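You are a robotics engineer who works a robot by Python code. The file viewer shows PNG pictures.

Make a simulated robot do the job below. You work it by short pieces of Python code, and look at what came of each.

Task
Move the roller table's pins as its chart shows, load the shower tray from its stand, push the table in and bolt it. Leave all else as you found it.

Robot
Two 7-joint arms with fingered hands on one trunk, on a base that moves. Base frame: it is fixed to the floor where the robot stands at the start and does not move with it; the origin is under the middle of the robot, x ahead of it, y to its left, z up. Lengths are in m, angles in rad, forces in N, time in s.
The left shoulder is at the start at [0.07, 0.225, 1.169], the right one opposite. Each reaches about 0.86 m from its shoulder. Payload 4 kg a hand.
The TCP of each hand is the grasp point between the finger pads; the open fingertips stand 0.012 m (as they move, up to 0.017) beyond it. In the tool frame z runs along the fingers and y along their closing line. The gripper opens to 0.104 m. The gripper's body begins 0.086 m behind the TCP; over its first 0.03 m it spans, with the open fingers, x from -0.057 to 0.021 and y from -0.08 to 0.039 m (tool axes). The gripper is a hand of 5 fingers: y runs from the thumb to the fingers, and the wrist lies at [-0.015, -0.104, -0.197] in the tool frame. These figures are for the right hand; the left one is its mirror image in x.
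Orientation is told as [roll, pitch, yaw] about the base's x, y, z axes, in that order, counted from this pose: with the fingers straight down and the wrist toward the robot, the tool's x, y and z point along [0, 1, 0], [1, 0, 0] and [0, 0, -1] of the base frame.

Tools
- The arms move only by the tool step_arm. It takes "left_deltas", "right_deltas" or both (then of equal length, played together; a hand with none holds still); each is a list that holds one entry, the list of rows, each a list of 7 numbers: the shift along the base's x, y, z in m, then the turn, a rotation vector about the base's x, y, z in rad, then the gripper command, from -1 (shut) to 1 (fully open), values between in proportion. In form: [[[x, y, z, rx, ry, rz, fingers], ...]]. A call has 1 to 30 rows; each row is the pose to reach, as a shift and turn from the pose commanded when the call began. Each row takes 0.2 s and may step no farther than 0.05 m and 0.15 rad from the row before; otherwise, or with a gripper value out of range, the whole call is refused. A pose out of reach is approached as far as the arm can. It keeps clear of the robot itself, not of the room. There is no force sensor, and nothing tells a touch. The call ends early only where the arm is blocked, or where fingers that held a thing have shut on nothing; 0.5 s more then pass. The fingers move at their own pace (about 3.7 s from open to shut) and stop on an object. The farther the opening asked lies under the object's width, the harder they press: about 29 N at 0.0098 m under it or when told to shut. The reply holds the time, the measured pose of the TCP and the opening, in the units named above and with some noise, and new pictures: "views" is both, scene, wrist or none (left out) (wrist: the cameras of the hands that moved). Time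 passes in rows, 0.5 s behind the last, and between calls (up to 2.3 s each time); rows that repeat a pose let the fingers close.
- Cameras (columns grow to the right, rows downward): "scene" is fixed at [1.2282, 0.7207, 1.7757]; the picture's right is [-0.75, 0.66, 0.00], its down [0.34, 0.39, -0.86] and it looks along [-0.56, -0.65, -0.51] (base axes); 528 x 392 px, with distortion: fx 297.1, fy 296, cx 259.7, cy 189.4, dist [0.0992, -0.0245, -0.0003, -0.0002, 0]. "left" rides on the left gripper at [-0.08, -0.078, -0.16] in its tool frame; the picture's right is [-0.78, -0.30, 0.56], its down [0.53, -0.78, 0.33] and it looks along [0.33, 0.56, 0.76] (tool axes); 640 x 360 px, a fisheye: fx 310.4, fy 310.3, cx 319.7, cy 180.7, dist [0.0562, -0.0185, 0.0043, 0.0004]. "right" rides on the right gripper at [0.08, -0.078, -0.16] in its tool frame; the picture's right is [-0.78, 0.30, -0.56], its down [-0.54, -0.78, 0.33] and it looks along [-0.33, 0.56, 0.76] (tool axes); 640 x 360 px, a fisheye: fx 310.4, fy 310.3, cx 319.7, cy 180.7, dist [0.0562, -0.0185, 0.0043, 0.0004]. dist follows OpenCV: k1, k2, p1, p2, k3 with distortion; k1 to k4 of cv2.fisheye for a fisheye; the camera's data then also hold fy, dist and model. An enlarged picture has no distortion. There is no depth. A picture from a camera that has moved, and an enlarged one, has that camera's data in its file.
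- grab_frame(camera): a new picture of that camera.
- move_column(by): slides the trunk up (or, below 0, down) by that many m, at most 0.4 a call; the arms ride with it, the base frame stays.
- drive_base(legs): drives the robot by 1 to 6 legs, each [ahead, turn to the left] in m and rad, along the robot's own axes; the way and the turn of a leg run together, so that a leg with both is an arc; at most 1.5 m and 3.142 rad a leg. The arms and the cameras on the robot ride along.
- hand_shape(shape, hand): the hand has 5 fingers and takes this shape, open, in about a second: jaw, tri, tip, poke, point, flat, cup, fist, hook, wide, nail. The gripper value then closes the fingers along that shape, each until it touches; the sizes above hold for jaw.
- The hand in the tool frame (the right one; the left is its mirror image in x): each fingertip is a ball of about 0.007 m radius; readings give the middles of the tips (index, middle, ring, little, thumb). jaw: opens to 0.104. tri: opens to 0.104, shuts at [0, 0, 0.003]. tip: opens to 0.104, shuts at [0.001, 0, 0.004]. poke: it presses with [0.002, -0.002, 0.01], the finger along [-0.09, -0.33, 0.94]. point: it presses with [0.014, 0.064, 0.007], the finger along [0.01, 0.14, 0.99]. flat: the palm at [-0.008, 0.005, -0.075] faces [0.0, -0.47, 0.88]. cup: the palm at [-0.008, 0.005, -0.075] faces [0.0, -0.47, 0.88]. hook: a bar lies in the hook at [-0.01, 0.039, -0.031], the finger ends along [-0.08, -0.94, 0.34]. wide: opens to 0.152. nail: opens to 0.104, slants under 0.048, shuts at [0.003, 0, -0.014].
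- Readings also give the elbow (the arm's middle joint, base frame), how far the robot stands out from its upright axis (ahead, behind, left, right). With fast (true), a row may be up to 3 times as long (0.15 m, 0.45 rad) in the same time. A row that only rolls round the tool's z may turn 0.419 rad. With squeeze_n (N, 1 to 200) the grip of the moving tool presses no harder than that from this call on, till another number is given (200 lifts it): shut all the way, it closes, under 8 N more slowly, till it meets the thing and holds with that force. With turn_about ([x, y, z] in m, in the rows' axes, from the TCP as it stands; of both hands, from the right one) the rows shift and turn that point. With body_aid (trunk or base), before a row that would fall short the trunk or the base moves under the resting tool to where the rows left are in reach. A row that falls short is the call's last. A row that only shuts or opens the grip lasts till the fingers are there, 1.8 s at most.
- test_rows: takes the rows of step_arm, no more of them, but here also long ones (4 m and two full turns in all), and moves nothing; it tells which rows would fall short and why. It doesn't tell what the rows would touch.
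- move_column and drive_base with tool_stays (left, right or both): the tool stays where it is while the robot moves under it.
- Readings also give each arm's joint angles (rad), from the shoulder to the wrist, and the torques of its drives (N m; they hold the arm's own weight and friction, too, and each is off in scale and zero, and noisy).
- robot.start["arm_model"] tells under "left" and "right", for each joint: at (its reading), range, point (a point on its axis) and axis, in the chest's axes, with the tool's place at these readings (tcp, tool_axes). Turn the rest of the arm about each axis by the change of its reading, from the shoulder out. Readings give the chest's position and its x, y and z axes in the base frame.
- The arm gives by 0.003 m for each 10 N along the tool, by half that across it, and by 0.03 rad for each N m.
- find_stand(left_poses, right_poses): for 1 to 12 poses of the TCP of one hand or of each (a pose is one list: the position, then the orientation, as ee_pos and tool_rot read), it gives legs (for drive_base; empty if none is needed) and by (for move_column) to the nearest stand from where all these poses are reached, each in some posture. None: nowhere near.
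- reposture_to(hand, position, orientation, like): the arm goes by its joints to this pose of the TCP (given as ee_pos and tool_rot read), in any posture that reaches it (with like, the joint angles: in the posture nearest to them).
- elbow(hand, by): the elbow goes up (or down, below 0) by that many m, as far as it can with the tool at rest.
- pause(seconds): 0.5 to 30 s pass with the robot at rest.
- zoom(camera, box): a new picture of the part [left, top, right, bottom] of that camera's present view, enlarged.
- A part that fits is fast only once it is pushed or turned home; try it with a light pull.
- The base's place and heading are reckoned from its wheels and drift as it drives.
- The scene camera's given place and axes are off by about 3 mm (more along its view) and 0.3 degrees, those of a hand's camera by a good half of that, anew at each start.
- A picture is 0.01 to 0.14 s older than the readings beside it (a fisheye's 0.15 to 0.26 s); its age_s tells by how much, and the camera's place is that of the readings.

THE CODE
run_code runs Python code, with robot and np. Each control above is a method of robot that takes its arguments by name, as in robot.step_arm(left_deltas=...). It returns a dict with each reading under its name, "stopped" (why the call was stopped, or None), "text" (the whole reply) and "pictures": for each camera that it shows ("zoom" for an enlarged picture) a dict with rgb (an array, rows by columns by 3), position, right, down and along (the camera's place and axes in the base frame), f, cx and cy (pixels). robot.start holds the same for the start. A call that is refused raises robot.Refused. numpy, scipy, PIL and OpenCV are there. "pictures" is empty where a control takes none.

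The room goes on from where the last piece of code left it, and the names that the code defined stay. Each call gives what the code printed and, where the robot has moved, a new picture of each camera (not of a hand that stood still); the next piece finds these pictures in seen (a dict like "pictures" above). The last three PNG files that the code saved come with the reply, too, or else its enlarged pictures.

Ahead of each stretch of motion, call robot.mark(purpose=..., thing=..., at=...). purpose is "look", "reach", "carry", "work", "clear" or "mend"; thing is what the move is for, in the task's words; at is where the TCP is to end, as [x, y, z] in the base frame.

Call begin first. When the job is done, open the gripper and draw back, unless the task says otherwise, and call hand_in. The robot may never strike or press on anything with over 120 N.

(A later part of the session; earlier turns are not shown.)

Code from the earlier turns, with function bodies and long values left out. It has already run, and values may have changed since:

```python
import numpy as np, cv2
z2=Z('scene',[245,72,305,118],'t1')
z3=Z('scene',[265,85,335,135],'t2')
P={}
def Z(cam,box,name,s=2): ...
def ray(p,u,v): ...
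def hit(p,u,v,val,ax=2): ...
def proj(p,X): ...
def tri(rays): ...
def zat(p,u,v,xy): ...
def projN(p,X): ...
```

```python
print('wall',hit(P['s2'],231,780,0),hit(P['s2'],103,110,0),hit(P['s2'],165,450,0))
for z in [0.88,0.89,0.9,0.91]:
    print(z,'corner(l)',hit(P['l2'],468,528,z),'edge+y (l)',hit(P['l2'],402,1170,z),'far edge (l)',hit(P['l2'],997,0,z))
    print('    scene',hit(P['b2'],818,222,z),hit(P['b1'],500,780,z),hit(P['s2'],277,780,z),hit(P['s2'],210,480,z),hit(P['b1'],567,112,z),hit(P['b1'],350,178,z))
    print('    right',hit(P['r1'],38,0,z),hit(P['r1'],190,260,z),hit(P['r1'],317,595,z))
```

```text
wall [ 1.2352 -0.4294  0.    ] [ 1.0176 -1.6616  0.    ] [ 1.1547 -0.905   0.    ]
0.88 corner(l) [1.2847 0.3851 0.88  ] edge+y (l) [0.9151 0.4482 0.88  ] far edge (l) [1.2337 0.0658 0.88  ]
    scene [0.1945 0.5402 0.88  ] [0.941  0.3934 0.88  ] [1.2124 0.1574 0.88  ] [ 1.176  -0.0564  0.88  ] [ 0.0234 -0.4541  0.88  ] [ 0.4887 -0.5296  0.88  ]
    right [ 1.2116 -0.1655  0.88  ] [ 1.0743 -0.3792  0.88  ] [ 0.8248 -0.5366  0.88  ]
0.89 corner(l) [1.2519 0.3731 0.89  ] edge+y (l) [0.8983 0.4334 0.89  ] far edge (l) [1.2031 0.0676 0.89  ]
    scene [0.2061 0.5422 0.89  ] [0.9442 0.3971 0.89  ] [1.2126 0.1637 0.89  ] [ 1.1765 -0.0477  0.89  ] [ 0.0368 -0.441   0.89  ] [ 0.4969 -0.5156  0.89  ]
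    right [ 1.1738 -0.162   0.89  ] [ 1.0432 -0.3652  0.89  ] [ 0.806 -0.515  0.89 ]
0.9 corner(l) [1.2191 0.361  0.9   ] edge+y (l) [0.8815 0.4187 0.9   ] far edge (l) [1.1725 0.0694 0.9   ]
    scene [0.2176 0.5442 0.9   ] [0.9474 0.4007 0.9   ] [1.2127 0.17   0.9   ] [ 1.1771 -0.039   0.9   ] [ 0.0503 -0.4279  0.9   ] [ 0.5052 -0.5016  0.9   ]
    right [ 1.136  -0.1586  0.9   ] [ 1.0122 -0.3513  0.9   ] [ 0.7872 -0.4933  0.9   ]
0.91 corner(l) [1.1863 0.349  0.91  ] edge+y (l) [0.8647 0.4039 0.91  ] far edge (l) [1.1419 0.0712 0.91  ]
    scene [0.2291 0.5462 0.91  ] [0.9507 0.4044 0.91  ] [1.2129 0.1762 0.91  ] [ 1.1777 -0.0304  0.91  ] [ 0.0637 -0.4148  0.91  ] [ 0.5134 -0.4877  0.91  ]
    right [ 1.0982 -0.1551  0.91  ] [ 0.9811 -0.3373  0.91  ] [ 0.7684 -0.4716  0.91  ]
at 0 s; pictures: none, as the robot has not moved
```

```python
for z in [0.85]:
    a=hit(P['t2'],130,568,z);b=hit(P['a3'],385,265,z);print(np.degrees(np.arctan2(*(a-b)[1::-1])))
    a=hit(P['a1'],830,582,z);b=hit(P['a1'],173,260,z);print(np.degrees(np.arctan2(*(a-b)[1::-1]))-90)
YAW=np.radians(-9.8)
def Rz(a): return np.array([[np.cos(a),-np.sin(a),0],[np.sin(a),np.cos(a),0],[0,0,1.]])
def toR(X): return Rz(-YAW)@np.array(X,float)
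def toW(X): return Rz(YAW)@np.array(X,float)
print('leg',toR([-0.9116,-2.5451,0]))
for z in [0.83,0.85]:
    print('z',z)
    print('corners',toR(hit(P['a1'],830,582,z)),toR(hit(P['a1'],173,260,z)),toR(hit(P['a3'],385,265,z)))
    for i,(u,v) in enumerate([(319,476),(452,451),(577,427),(712,408),(834,385)]): print('hole',i+1,toR(hit(P['t2'],u,v,z)))
    for n,(u,v) in dict(R5c2=(646,399),R4c1=(371,365),R4c2=(512,414),R4c3=(633,464),R3c1=(245,378),R3c3=(500,482),R3c4=(692,558),R2c4=(555,582),R1c2=(101,474),R1c3=(225,528),R1c4=(405,607)).items(): print(n,toR(hit(P['t1'],u,v,z)))
    b=hit(P['t1'],692,558,z);print('pin top',zat(P['t1'],694,456,b[:2]), 'dia',np.linalg.norm(hit(P['t1'],662,558,z)-hit(P['t1'],722,558,z)))
    b=hit(P['a1'],835,580,z);print('handle top',zat(P['a1'],845,362,b[:2]),zat(P['a1'],840,430,b[:2]),'frame bottom',zat(P['a1'],830,653,b[:2]))
print('near post',toR(hit(P['a1'],666,535,0.828)))
print('stand leg',toR(hit(P['b3'],698,785,0)))
print('bench',toR([0.4853,-1.6722,0]),toR(hit(P['b3'],283,285,0.85)),'fence',toR([-2.768,-0.77,0]),toR([-2.72,-0.505,0]))
print('tray',toR([0.21,0.543,0]),toR([1.24,0.368,0]),toR([0.042,-0.436,0]),toR([0.5023,0.1229,0]))
```

```text
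Traceback (most recent call last):
  File "code9", line 2, in <module>
    a=hit(P['t2'],130,568,z);b=hit(P['a3'],385,265,z);print(np.degrees(np.arctan2(*(a-b)[1::-1])))
          ~^^^^^^
KeyError: 't2'
at 0 s; pictures: none, as the robot has not moved
```

```python
P['t1']=dict(z2,s=2);P['t2']=dict(z3,s=2)
for z in [0.85]:
    a=hit(P['t2'],130,568,z);b=hit(P['a3'],385,265,z);print(np.degrees(np.arctan2(*(a-b)[1::-1])))
    a=hit(P['a1'],830,582,z);b=hit(P['a1'],173,260,z);print(np.degrees(np.arctan2(*(a-b)[1::-1]))-90)
YAW=np.radians(-9.8)
def Rz(a): return np.array([[np.cos(a),-np.sin(a),0],[np.sin(a),np.cos(a),0],[0,0,1.]])
def toR(X): return Rz(-YAW)@np.array(X,float)
def toW(X): return Rz(YAW)@np.array(X,float)
print('leg',toR([-0.9116,-2.5451,0]))
for z in [0.83,0.85]:
    print('z',z)
    print('corners',toR(hit(P['a1'],830,582,z)),toR(hit(P['a1'],173,260,z)),toR(hit(P['a3'],385,265,z)))
    for i,(u,v) in enumerate([(319,476),(452,451),(577,427),(712,408),(834,385)]): print('hole',i+1,toR(hit(P['t2'],u,v,z)))
    for n,(u,v) in dict(R5c2=(646,399),R4c1=(371,365),R4c2=(512,414),R4c3=(633,464),R3c1=(245,378),R3c3=(500,482),R3c4=(692,558),R2c4=(555,582),R1c2=(101,474),R1c3=(225,528),R1c4=(405,607)).items(): print(n,toR(hit(P['t1'],u,v,z)))
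    b=hit(P['t1'],692,558,z);print('pin top',zat(P['t1'],694,456,b[:2]), 'dia',np.linalg.norm(hit(P['t1'],662,558,z)-hit(P['t1'],722,558,z)))
    b=hit(P['a1'],835,580,z);print('handle top',zat(P['a1'],845,362,b[:2]),zat(P['a1'],840,430,b[:2]),'frame bottom',zat(P['a1'],830,653,b[:2]))
print('near post',toR(hit(P['a1'],666,535,0.828)))
print('stand leg',toR(hit(P['b3'],698,785,0)))
print('bench',toR([0.4853,-1.6722,0]),toR(hit(P['b3'],283,285,0.85)),'fence',toR([-2.768,-0.77,0]),toR([-2.72,-0.505,0]))
print('tray',toR([0.21,0.543,0]),toR([1.24,0.368,0]),toR([0.042,-0.436,0]),toR([0.5023,0.1229,0]))
```

```text
-9.942216068092403
-9.388556945540614
leg [-0.4651 -2.6631  0.    ]
z 0.83
corners [-0.5129 -1.4946  0.83  ] [-0.5029 -2.8902  0.83  ] [-2.294  -1.4863  0.83  ]
hole 1 [-0.7569 -1.5908  0.83  ]
hole 2 [-0.8717 -1.5901  0.83  ]
hole 3 [-0.9839 -1.5904  0.83  ]
hole 4 [-1.0976 -1.5771  0.83  ]
hole 5 [-1.2129 -1.5764  0.83  ]
R5c2 [-1.2147 -2.3273  0.83  ]
R4c1 [-1.0956 -2.5252  0.83  ]
R4c2 [-1.1033 -2.3411  0.83  ]
R4c3 [-1.0967 -2.174   0.83  ]
R3c1 [-0.9913 -2.5396  0.83  ]
R3c3 [-0.9872 -2.1814  0.83  ]
R3c4 [-0.9878 -1.9467  0.83  ]
R2c4 [-0.8752 -1.9454  0.83  ]
R1c2 [-0.7558 -2.3476  0.83  ]
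R1c3 [-0.7567 -2.1765  0.83  ]
R1c4 [-0.7572 -1.9465  0.83  ]
pin top [-1.3036 -1.7513  0.8981] dia 0.04061733541137934
handle top [-0.7701 -1.3836  1.0196] [-0.768  -1.3857  0.9618] frame bottom [-0.7647 -1.3888  0.7636]
z 0.85
corners [-0.4791 -1.4436  0.85  ] [-0.4693 -2.8097  0.85  ] [-2.2225 -1.4354  0.85  ]
hole 1 [-0.7179 -1.5377  0.85  ]
hole 2 [-0.8303 -1.537   0.85  ]
hole 3 [-0.9401 -1.5373  0.85  ]
hole 4 [-1.0514 -1.5243  0.85  ]
hole 5 [-1.1643 -1.5236  0.85  ]
R5c2 [-1.166  -2.2586  0.85  ]
R4c1 [-1.0494 -2.4523  0.85  ]
R4c2 [-1.057  -2.2722  0.85  ]
R4c3 [-1.0505 -2.1086  0.85  ]
R3c1 [-0.9473 -2.4664  0.85  ]
R3c3 [-0.9433 -2.1159  0.85  ]
R3c4 [-0.9439 -1.8861  0.85  ]
R2c4 [-0.8337 -1.8848  0.85  ]
R1c2 [-0.7168 -2.2785  0.85  ]
R1c3 [-0.7177 -2.111   0.85  ]
R1c4 [-0.7182 -1.8859  0.85  ]
pin top [-1.2501 -1.699   0.9166] dia 0.03975834555389014
handle top [-0.7279 -1.3391  1.0356] [-0.7258 -1.3411  0.979 ] frame bottom [-0.7226 -1.3441  0.785 ]
near post [-0.4621 -1.6897  0.828 ]
stand leg [0.2356 0.4307 0.    ]
bench [ 0.7628 -1.5652  0.    ] [ 0.7079 -1.5277  0.85  ] fence [-2.5965 -1.2299  0.    ] [-2.5944 -0.9606  0.    ]
tray [0.1145 0.5708 0.    ] [1.1593 0.5737 0.    ] [ 0.1156 -0.4225  0.    ] [0.4741 0.2066 0.    ]
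at 0 s; pictures: none, as the robot has not moved
```

```python
from scipy.spatial.transform import Rotation as Rot
from scipy.optimize import least_squares
AM=robot.start['arm_model']
R0=np.array([[0,1,0],[1,0,0],[0,0,-1.]]).T
def rv(v): return Rot.from_rotvec(v).as_matrix()
def rpy2R(rpy): return Rot.from_euler('xyz',rpy).as_matrix()@R0
def R2rpy(R): return Rot.from_matrix(R@R0.T).as_euler('xyz')
def rod(a,t):
    K=np.array([[0,-a[2],a[1]],[a[2],0,-a[0]],[-a[1],a[0],0]]);return np.eye(3)+np.sin(t)*K+(1-np.cos(t))*K@K
AMn={h:dict(at=np.array(m['at']),rng=np.array(m['range']),pt=np.array(m['point']),ax=np.array(m['axis'])/np.linalg.norm(m['axis'],axis=1)[:,None],tcp=np.array(m['tcp']),T=np.array(m['tool_axes']).T) for h,m in AM.items()}
def fk(h,q,full=False):
    m=AMn[h];R=np.eye(3);t=np.zeros(3);pts=[];axs=[]
    for i in range(7):
        pts.append(R@m['pt'][i]+t);axs.append(R@m['ax'][i])
        Ri=rod(m['ax'][i],q[i]-m['at'][i]);t=t+R@(m['pt'][i]-Ri@m['pt'][i]);R=R@Ri
    p=R@m['tcp']+t
    return (p,R@m['T'],np.array(pts),np.array(axs)) if full else (p,R@m['T'])
def ik(h,p,R,q0=None,w=0.003):
    m=AMn[h];q0=m['at'] if q0 is None else np.array(q0)
    def f(q):
        a,b=fk(h,q);return np.r_[a-p,0.3*Rot.from_matrix(b@R.T).as_rotvec(),w*(q-q0)]
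    r=least_squares(f,np.clip(q0,m['rng'][:,0]+0.06,m['rng'][:,1]-0.06),bounds=(m['rng'][:,0]+0.05,m['rng'][:,1]-0.05))
    return r.x,np.linalg.norm(r.fun[:6]),fk(h,r.x,True)[2]
m=AMn['left'];print(np.linalg.norm(m['pt'][3]-m['pt'][1]),np.linalg.norm(m['pt'][5]-m['pt'][3]))
for cz in [1.12,1.17,1.25]:
  for x,y,yaw in [(0.75,0.22,0),(0.78,0.22,0),(0.8,0.22,0),(0.75,0.05,-0.25),(0.35,0.24,0),(0.35,0.24,-0.8),(0.35,0.12,-0.8),(0.35,0.0,-1.0),(0.2,0.0,-1.6),(0.2,0.24,-1.6)]:
    q,e,pts=ik('left',np.array([x,y,0.85-cz]),rpy2R([0,0,yaw]));print(cz,x,y,yaw,round(e,4),q.round(2),(pts[3]+[0,0,cz]).round(2))
```

```text
0.3305752108068601 0.31069473764452465
1.12 0.75 0.22 0 0.0001 [ 0.98  0.18 -0.31  1.    0.27 -1.29  0.16] [0.35 0.28 0.96]
1.12 0.78 0.22 0 0.0002 [ 1.1   0.13 -0.31  0.75  0.27 -1.18  0.12] [0.37 0.26 0.99]
1.12 0.8 0.22 0 0.0003 [ 1.22  0.09 -0.31  0.51  0.28 -1.06  0.08] [0.39 0.25 1.03]
1.12 0.75 0.05 -0.25 0.0001 [ 1.07 -0.08 -0.4   0.83  0.26 -1.21  0.12] [0.37 0.19 0.98]
1.12 0.35 0.24 0 0.0518 [ 0.05  0.4   0.02  2.46  0.4  -1.89  0.32] [0.11 0.35 0.82]
1.12 0.35 0.24 -0.8 0.0004 [-0.02  0.4   0.29  2.46  0.99 -1.88 -0.38] [0.08 0.36 0.82]
1.12 0.35 0.12 -0.8 0.0174 [ 0.2   0.45 -0.31  2.46  0.75 -1.75  0.03] [0.15 0.36 0.83]
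1.12 0.35 0.0 -1.0 0.0 [ 0.39  0.24 -0.71  2.37  0.57 -1.77  0.11] [0.21 0.29 0.83]
1.12 0.2 0.0 -1.6 0.0391 [ 0.34  0.24 -0.87  2.46  0.87 -1.82 -0.17] [0.19 0.29 0.82]
1.12 0.2 0.24 -1.6 0.0384 [-0.34  0.59  0.49  2.46  1.63 -1.96 -0.99] [-0.    0.42  0.86]
1.17 0.75 0.22 0 0.0001 [ 0.93  0.17 -0.31  0.94  0.26 -1.18  0.16] [0.34 0.27 0.99]
1.17 0.78 0.22 0 0.0002 [ 1.06  0.12 -0.31  0.67  0.27 -1.05  0.11] [0.37 0.26 1.03]
1.17 0.8 0.22 0 0.0006 [ 1.21  0.07 -0.3   0.35  0.28 -0.9   0.05] [0.39 0.24 1.07]
1.17 0.75 0.05 -0.25 0.0002 [ 1.02 -0.08 -0.41  0.75  0.25 -1.09  0.11] [0.36 0.19 1.01]
1.17 0.35 0.24 0 0.0324 [-0.19  0.39 -0.    2.46  0.28 -1.62  0.3 ] [0.03 0.35 0.87]
1.17 0.35 0.24 -0.8 0.0001 [-0.18  0.4   0.25  2.4   0.92 -1.68 -0.48] [0.04 0.36 0.87]
1.17 0.35 0.12 -0.8 0.0002 [ 0.03  0.54 -0.37  2.46  0.63 -1.53  0.01] [0.1  0.39 0.88]
1.17 0.35 0.0 -1.0 0.0 [ 0.28  0.31 -0.75  2.31  0.51 -1.59  0.05] [0.17 0.31 0.87]
1.17 0.2 0.0 -1.6 0.0209 [ 0.22  0.39 -0.94  2.46  0.74 -1.6  -0.27] [0.15 0.34 0.87]
1.17 0.2 0.24 -1.6 0.0202 [-0.45  0.43  0.45  2.46  1.39 -1.96 -1.18] [-0.04  0.37  0.9 ]
1.25 0.75 0.22 0 0.0002 [ 0.89  0.14 -0.33  0.75  0.25 -0.95  0.14] [0.34 0.26 1.06]
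1.25 0.78 0.22 0 0.0007 [ 1.1   0.06 -0.31  0.32  0.28 -0.76  0.05] [0.37 0.24 1.12]
1.25 0.8 0.22 0 0.0148 [ 1.19  0.03 -0.29  0.14  0.28 -0.65  0.01] [0.38 0.23 1.14]
1.25 0.75 0.05 -0.25 0.0003 [ 1.02 -0.13 -0.4   0.48  0.24 -0.84  0.06] [0.36 0.18 1.09]
1.25 0.35 0.24 0 0.0001 [-0.43  0.38 -0.06  2.4   0.13 -1.29  0.33] [-0.04  0.35  0.96]
1.25 0.35 0.24 -0.8 0.0001 [-0.33  0.45  0.14  2.24  0.86 -1.36 -0.59] [-0.01  0.37  0.96]
1.25 0.35 0.12 -0.8 0.0001 [-0.08  0.62 -0.48  2.3   0.53 -1.21 -0.03] [0.06 0.41 0.98]
1.25 0.35 0.0 -1.0 0.0 [ 0.16  0.38 -0.8   2.16  0.43 -1.32 -0.03] [0.13 0.33 0.94]
1.25 0.2 0.0 -1.6 0.0001 [ 0.11  0.55 -1.05  2.37  0.61 -1.3  -0.36] [0.11 0.38 0.96]
1.25 0.2 0.24 -1.6 0.0004 [ 0.01  1.56 -0.95  2.37  1.47 -0.52 -1.07] [0.08 0.55 1.23]
at 0 s; pictures: none, as the robot has not moved
```

```python
ST={}
def upd(r,show=True):
    for k,v in r.items():
        if k!='pictures': ST[k]=v
    if show: brief()
    return r
def brief():
    print('t',ST['time'],'stopped',ST['stopped'],'base',ST['robot x, y, heading'],'chest',ST['chest position'])
    for h in ['left','right']:
        print(h,ST[h+'_ee_pos'],ST[h+'_tool_rot'],'w',ST[h+'_gripper_width'],'elbow',ST[h+'_elbow'],'q',ST[h+'_joint angles'],'tq',ST[h+'_joint torques'])
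robot.mark(purpose='reach',thing="roller table's pins",at=toW([-0.8,-1.62,1.1]).tolist())
upd(robot.move_column(by=0.15))
r=upd(robot.drive_base(legs=[[-1.0,-0.171],[0,-1.571],[0.95,0]]))
print(r['text'])
b=ST['robot x, y, heading'];print(toR([b[0],b[1],0]),np.degrees(b[2]-YAW))
```

```text
t 2.4 stopped None base [-0.0006, 0.0011, 0.003] chest [0.0004, 0.0002, 1.3204]
left [0.6055, 0.1874, 1.0994] [-0.001, 0.0, 0.0] w 0.1034 elbow [0.2908, 0.3004, 1.0878] q [0.705, 0.248, -0.293, 1.792, 0.26, -1.77, 0.34] tq [10.82, 0.16, 3.19, 3.86, -0.11, 0.99, 0.07]
right [0.5206, -0.1754, 1.0744] [-0.001, -0.002, 0.002] w 0.1039 elbow [0.2571, -0.419, 1.1288] q [0.728, 0.674, -0.707, 2.114, 0.559, -1.682, 0.864] tq [11.58, 5.12, 4.36, 3.63, -0.72, 0.57, 0.02]
t 16.2 stopped None base [-1.1617, -0.8944, -1.724] chest [-1.1629, -0.8915, 1.3198]
left [-1.0681, -1.5192, 1.1016] [0.0, 0.001, -1.726] w 0.1034 elbow [-0.9078, -1.227, 1.0876] q [0.705, 0.248, -0.293, 1.792, 0.26, -1.772, 0.34] tq [10.25, 0.22, 2.89, 4.25, -0.23, 1.18, 0.1]
right [-1.4149, -1.3787, 1.0753] [0.0, 0.001, -1.724] w 0.1039 elbow [-1.6191, -1.0844, 1.1318] q [0.728, 0.672, -0.705, 2.115, 0.557, -1.684, 0.864] tq [11.42, 6.07, 4.2, 3.48, -0.76, 0.73, 0.01]
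time: 16.2
left_ee_pos: [-1.0681, -1.5192, 1.1016]
left_tool_rot: [0.0, 0.001, -1.726]
left_gripper_width: 0.1034
left_shape: jaw
left_fingertips: [[-0.0057, 0.0579, 0.0033], [0.0106, 0.0588, 0.0039], [0.028, 0.0599, -0.0009], [0.0426, 0.0573, -0.0188], [0.0002, -0.0589, 0.0025]]
left_joint angles: [0.705, 0.248, -0.293, 1.792, 0.26, -1.772, 0.34]
left_joint torques: [10.25, 0.22, 2.89, 4.25, -0.23, 1.18, 0.1]
left_elbow: [-0.9078, -1.227, 1.0876]
right_ee_pos: [-1.4149, -1.3787, 1.0753]
right_tool_rot: [0.0, 0.001, -1.724]
right_gripper_width: 0.1039
right_shape: jaw
right_fingertips: [[0.0062, 0.0576, 0.0025], [-0.0105, 0.0586, 0.0045], [-0.0276, 0.0591, -0.0004], [-0.0429, 0.0573, -0.0194], [-0.0001, -0.0589, 0.0023]]
right_joint angles: [0.728, 0.672, -0.705, 2.115, 0.557, -1.684, 0.864]
right_joint torques: [11.42, 6.07, 4.2, 3.48, -0.76, 0.73, 0.01]
right_elbow: [-1.6191, -1.0844, 1.1318]
trunk travel left (down, up): [-0.815, 0.125]
robot x, y, heading: [-1.1617, -0.8944, -1.724]
stands out: [0.68, 0.27, 0.366, 0.498]
chest position: [-1.1629, -0.8915, 1.3198]
chest axes: [[-0.1522, -0.9884, 0.0008], [0.9884, -0.1522, 0.0], [0.0001, 0.0008, 1.0]]
[-0.9925 -1.0791  0.    ] -88.97792388055392
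at 16 s; pictures: scene, right, left
```

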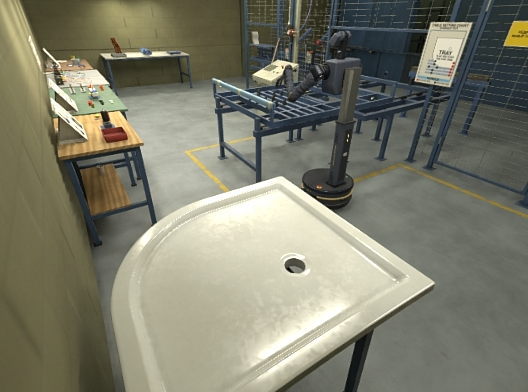

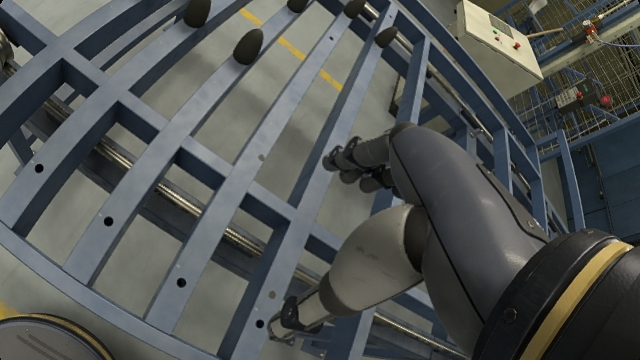

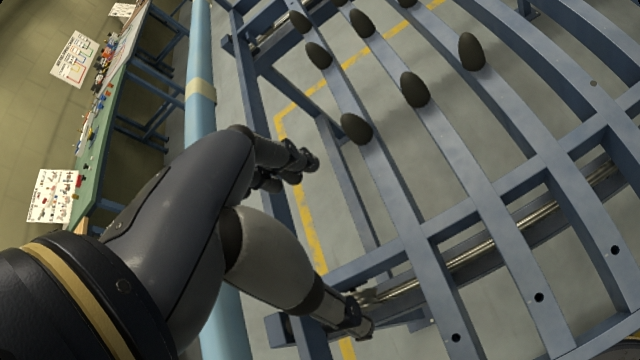

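```python
S1={k:dict(v) for k,v in seen.items()}
for n,a,b in [('H2',(539,297),(38,168)),('H3',(614,249),(108,221)),('spot',(593,83),(261,157))]:
    X,e=tri([ray(S1['left'],*a),ray(S1['right'],*b)]);print(n,toR(X),e)
Z('scene',[350,70,440,150],'a1');Z('scene',[280,110,400,220],'a2');Z('scene',[100,160,440,392],'b1')
```

```text
H2 [-0.9053 -1.5838  0.8453] [0.0001851130918099261, 0.00018511309180990225]
H3 [-1.0161 -1.5835  0.8424] [0.00014554670756381288, 0.0001455467075643485]
spot [-1.1418 -1.781   0.8433] [0.0010626778070636396, 0.001062677807064043]
at 16 s; pictures: a1.png, a2.png, b1.png
```

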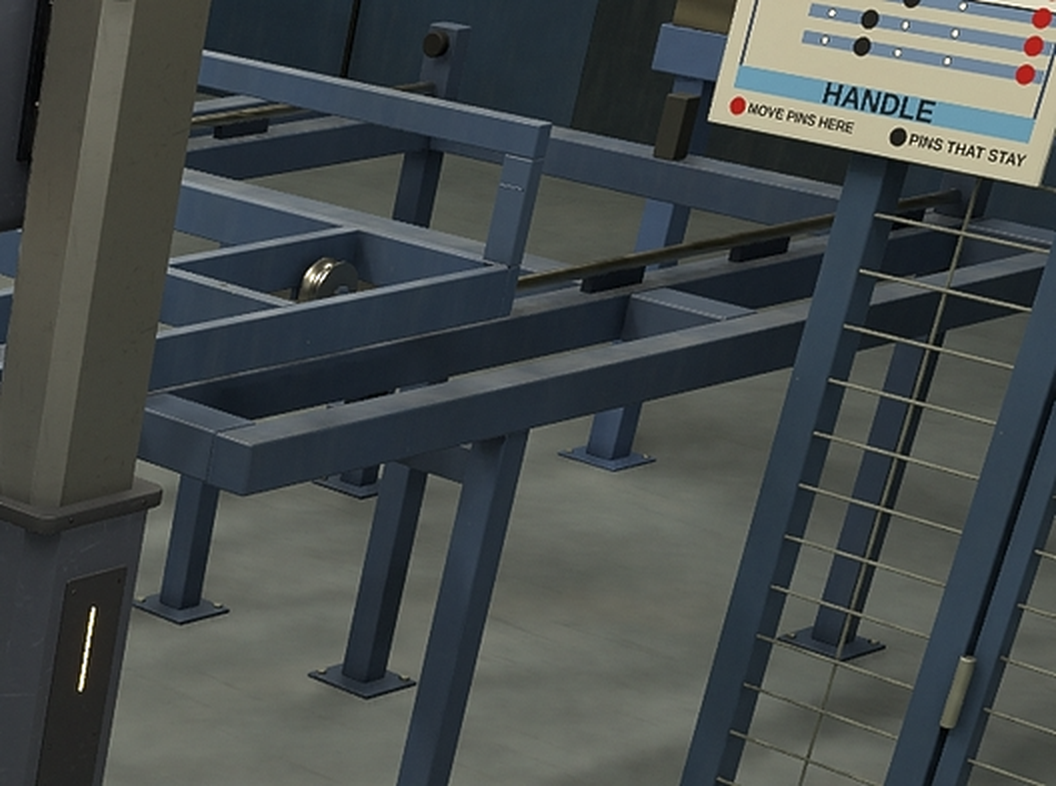

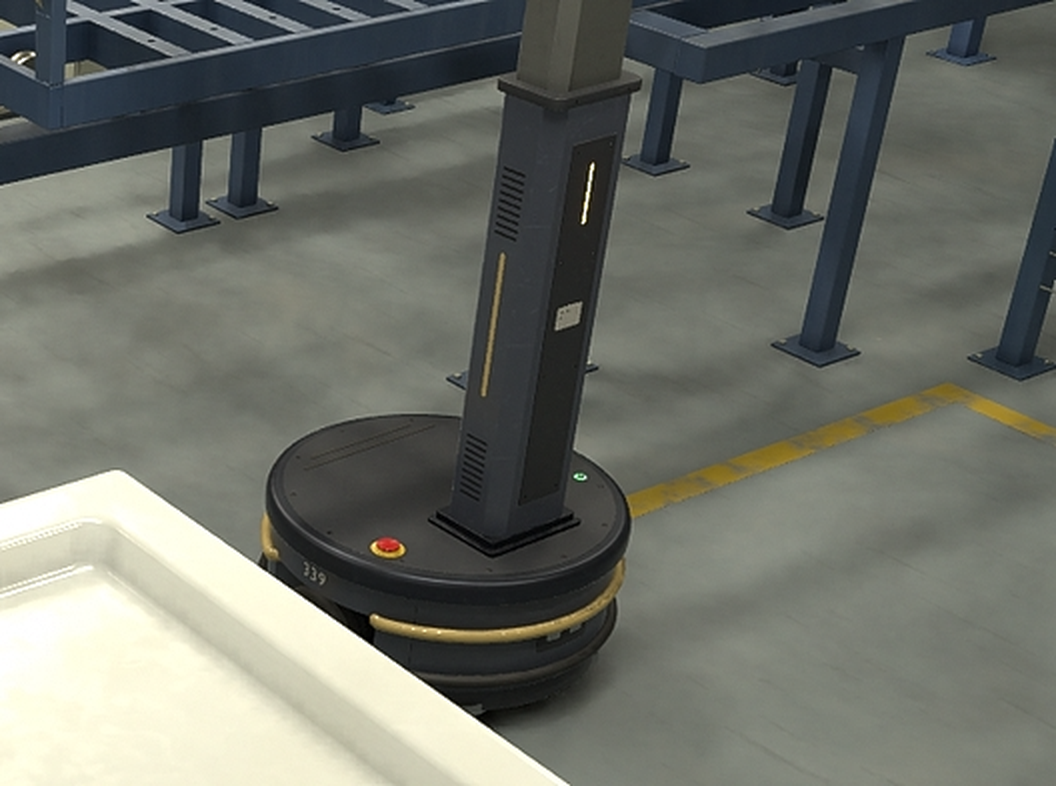

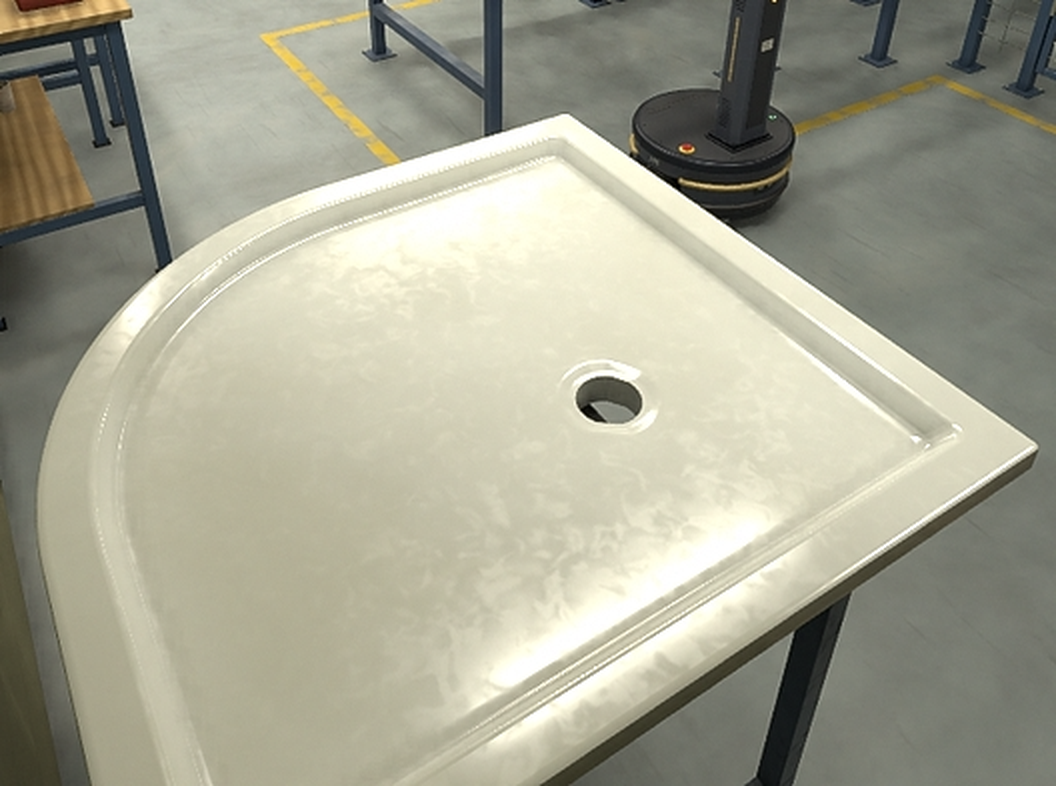

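```python
Z('scene',[385,62,435,102],'a1');Z('right',[400,0,640,240],'a2');Z('scene',[240,20,340,95],'a3')
```

```text
at 16 s; pictures: a1.png, a2.png, a3.png
```

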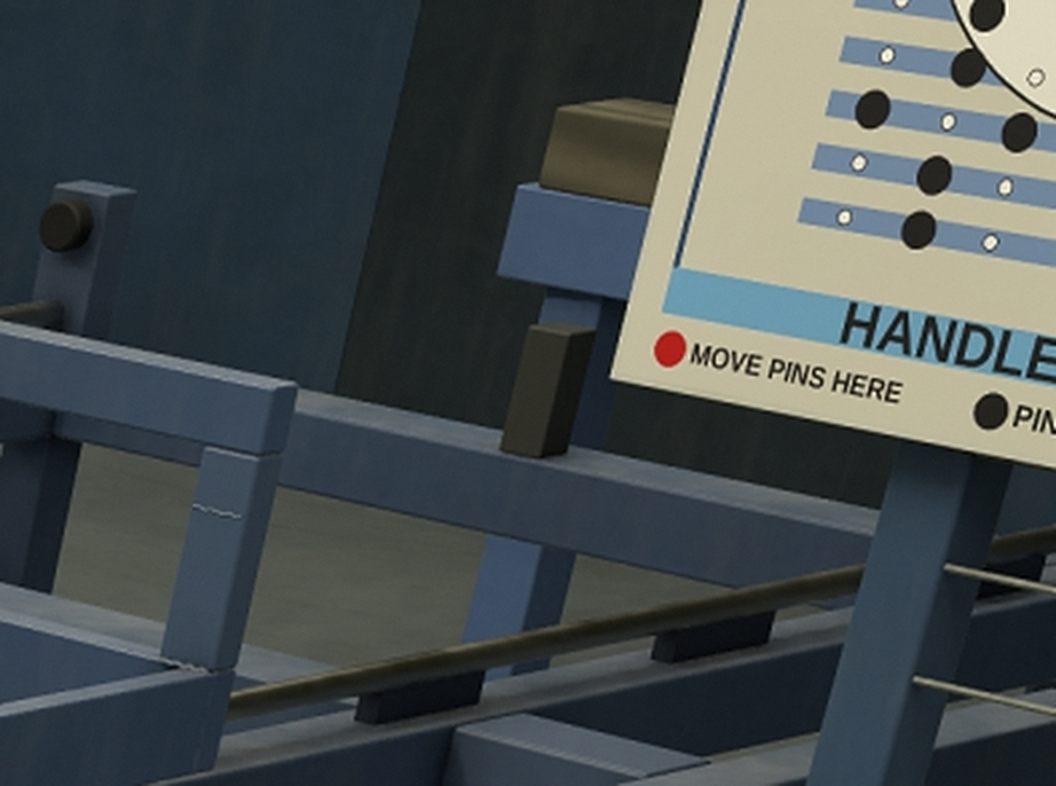

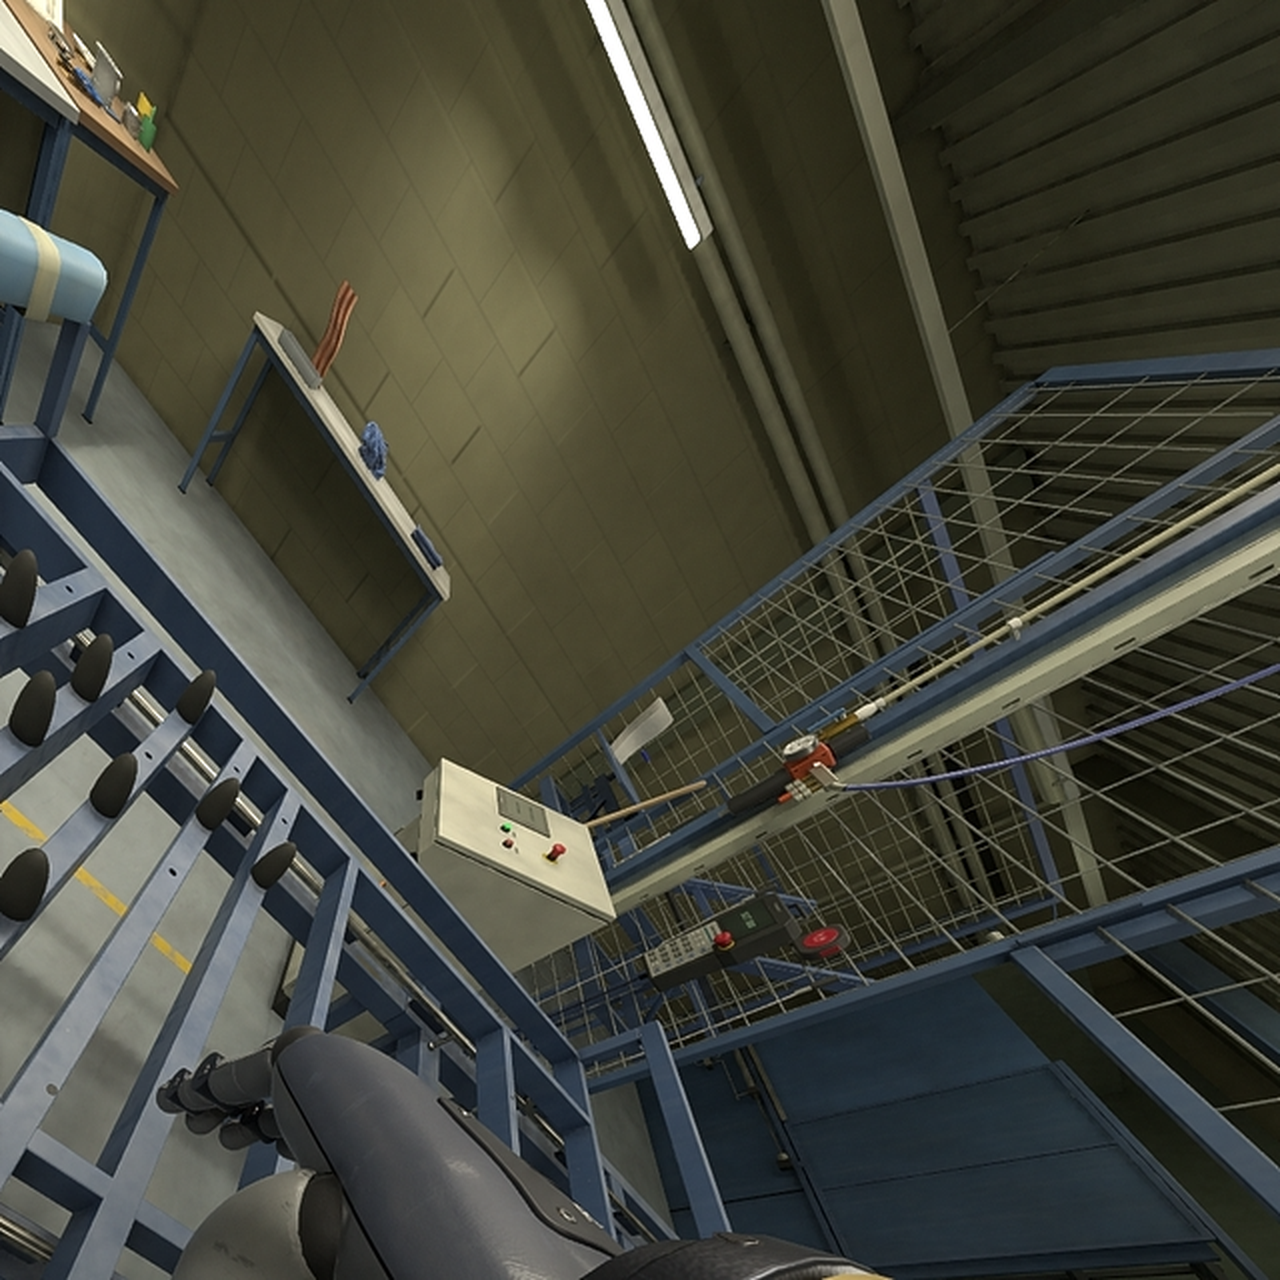

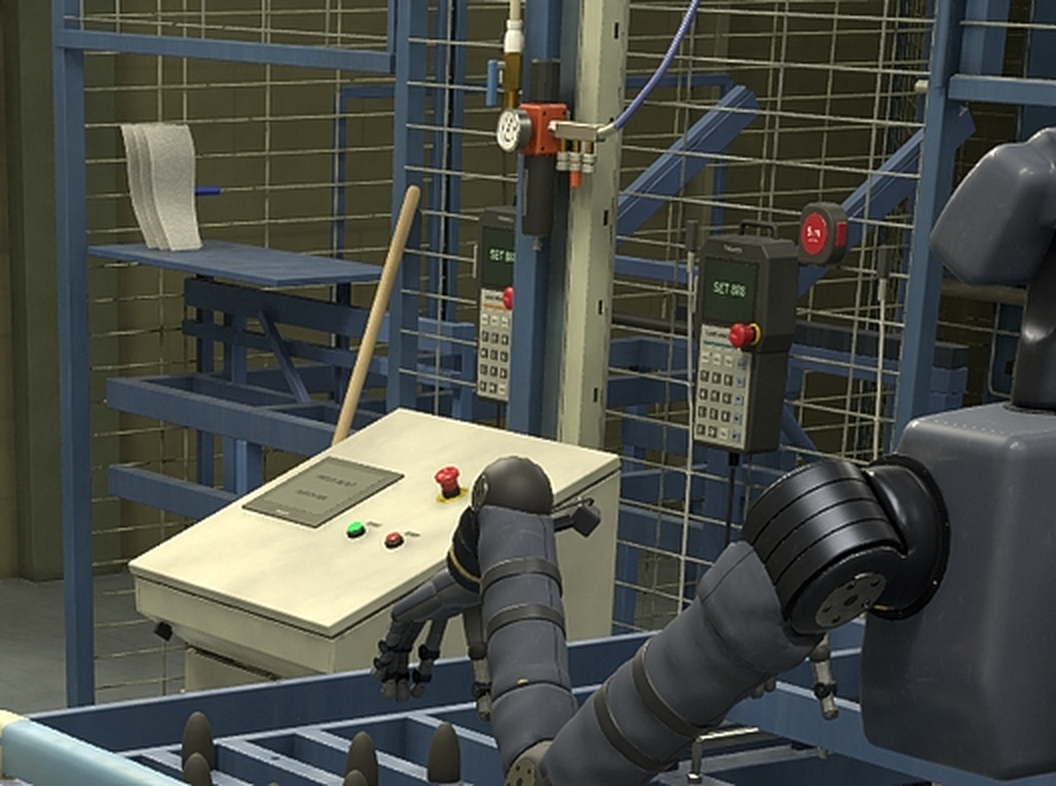

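```python
def cur(cam): return dict(robot.grab_frame(camera=cam)['pictures'][cam])
def ZA(cam,X,half,name,s=1,base=None):
    p=base or cur(cam); u,v=proj(p,X); H,W=p['rgb'].shape[:2]
    hv=half if cam!='scene' else half*0.743
    u=np.clip(u,half,W-half);v=np.clip(v,hv,H-hv)
    return Z(cam,[int(round(x)) for x in (u-half,v-hv,u+half,v+hv)],name,s)
X=hit(P['a2'],383,884,0.75);print(toR(X))
ZA('right',X,45,'c1',2)
Z('left',[280,0,500,160],'c2',2);Z('right',[160,0,420,110],'c3',2)
```

```text
[-1.6276 -2.9409  0.75  ]
at 16 s; pictures: c1.png, c2.png, c3.png
```

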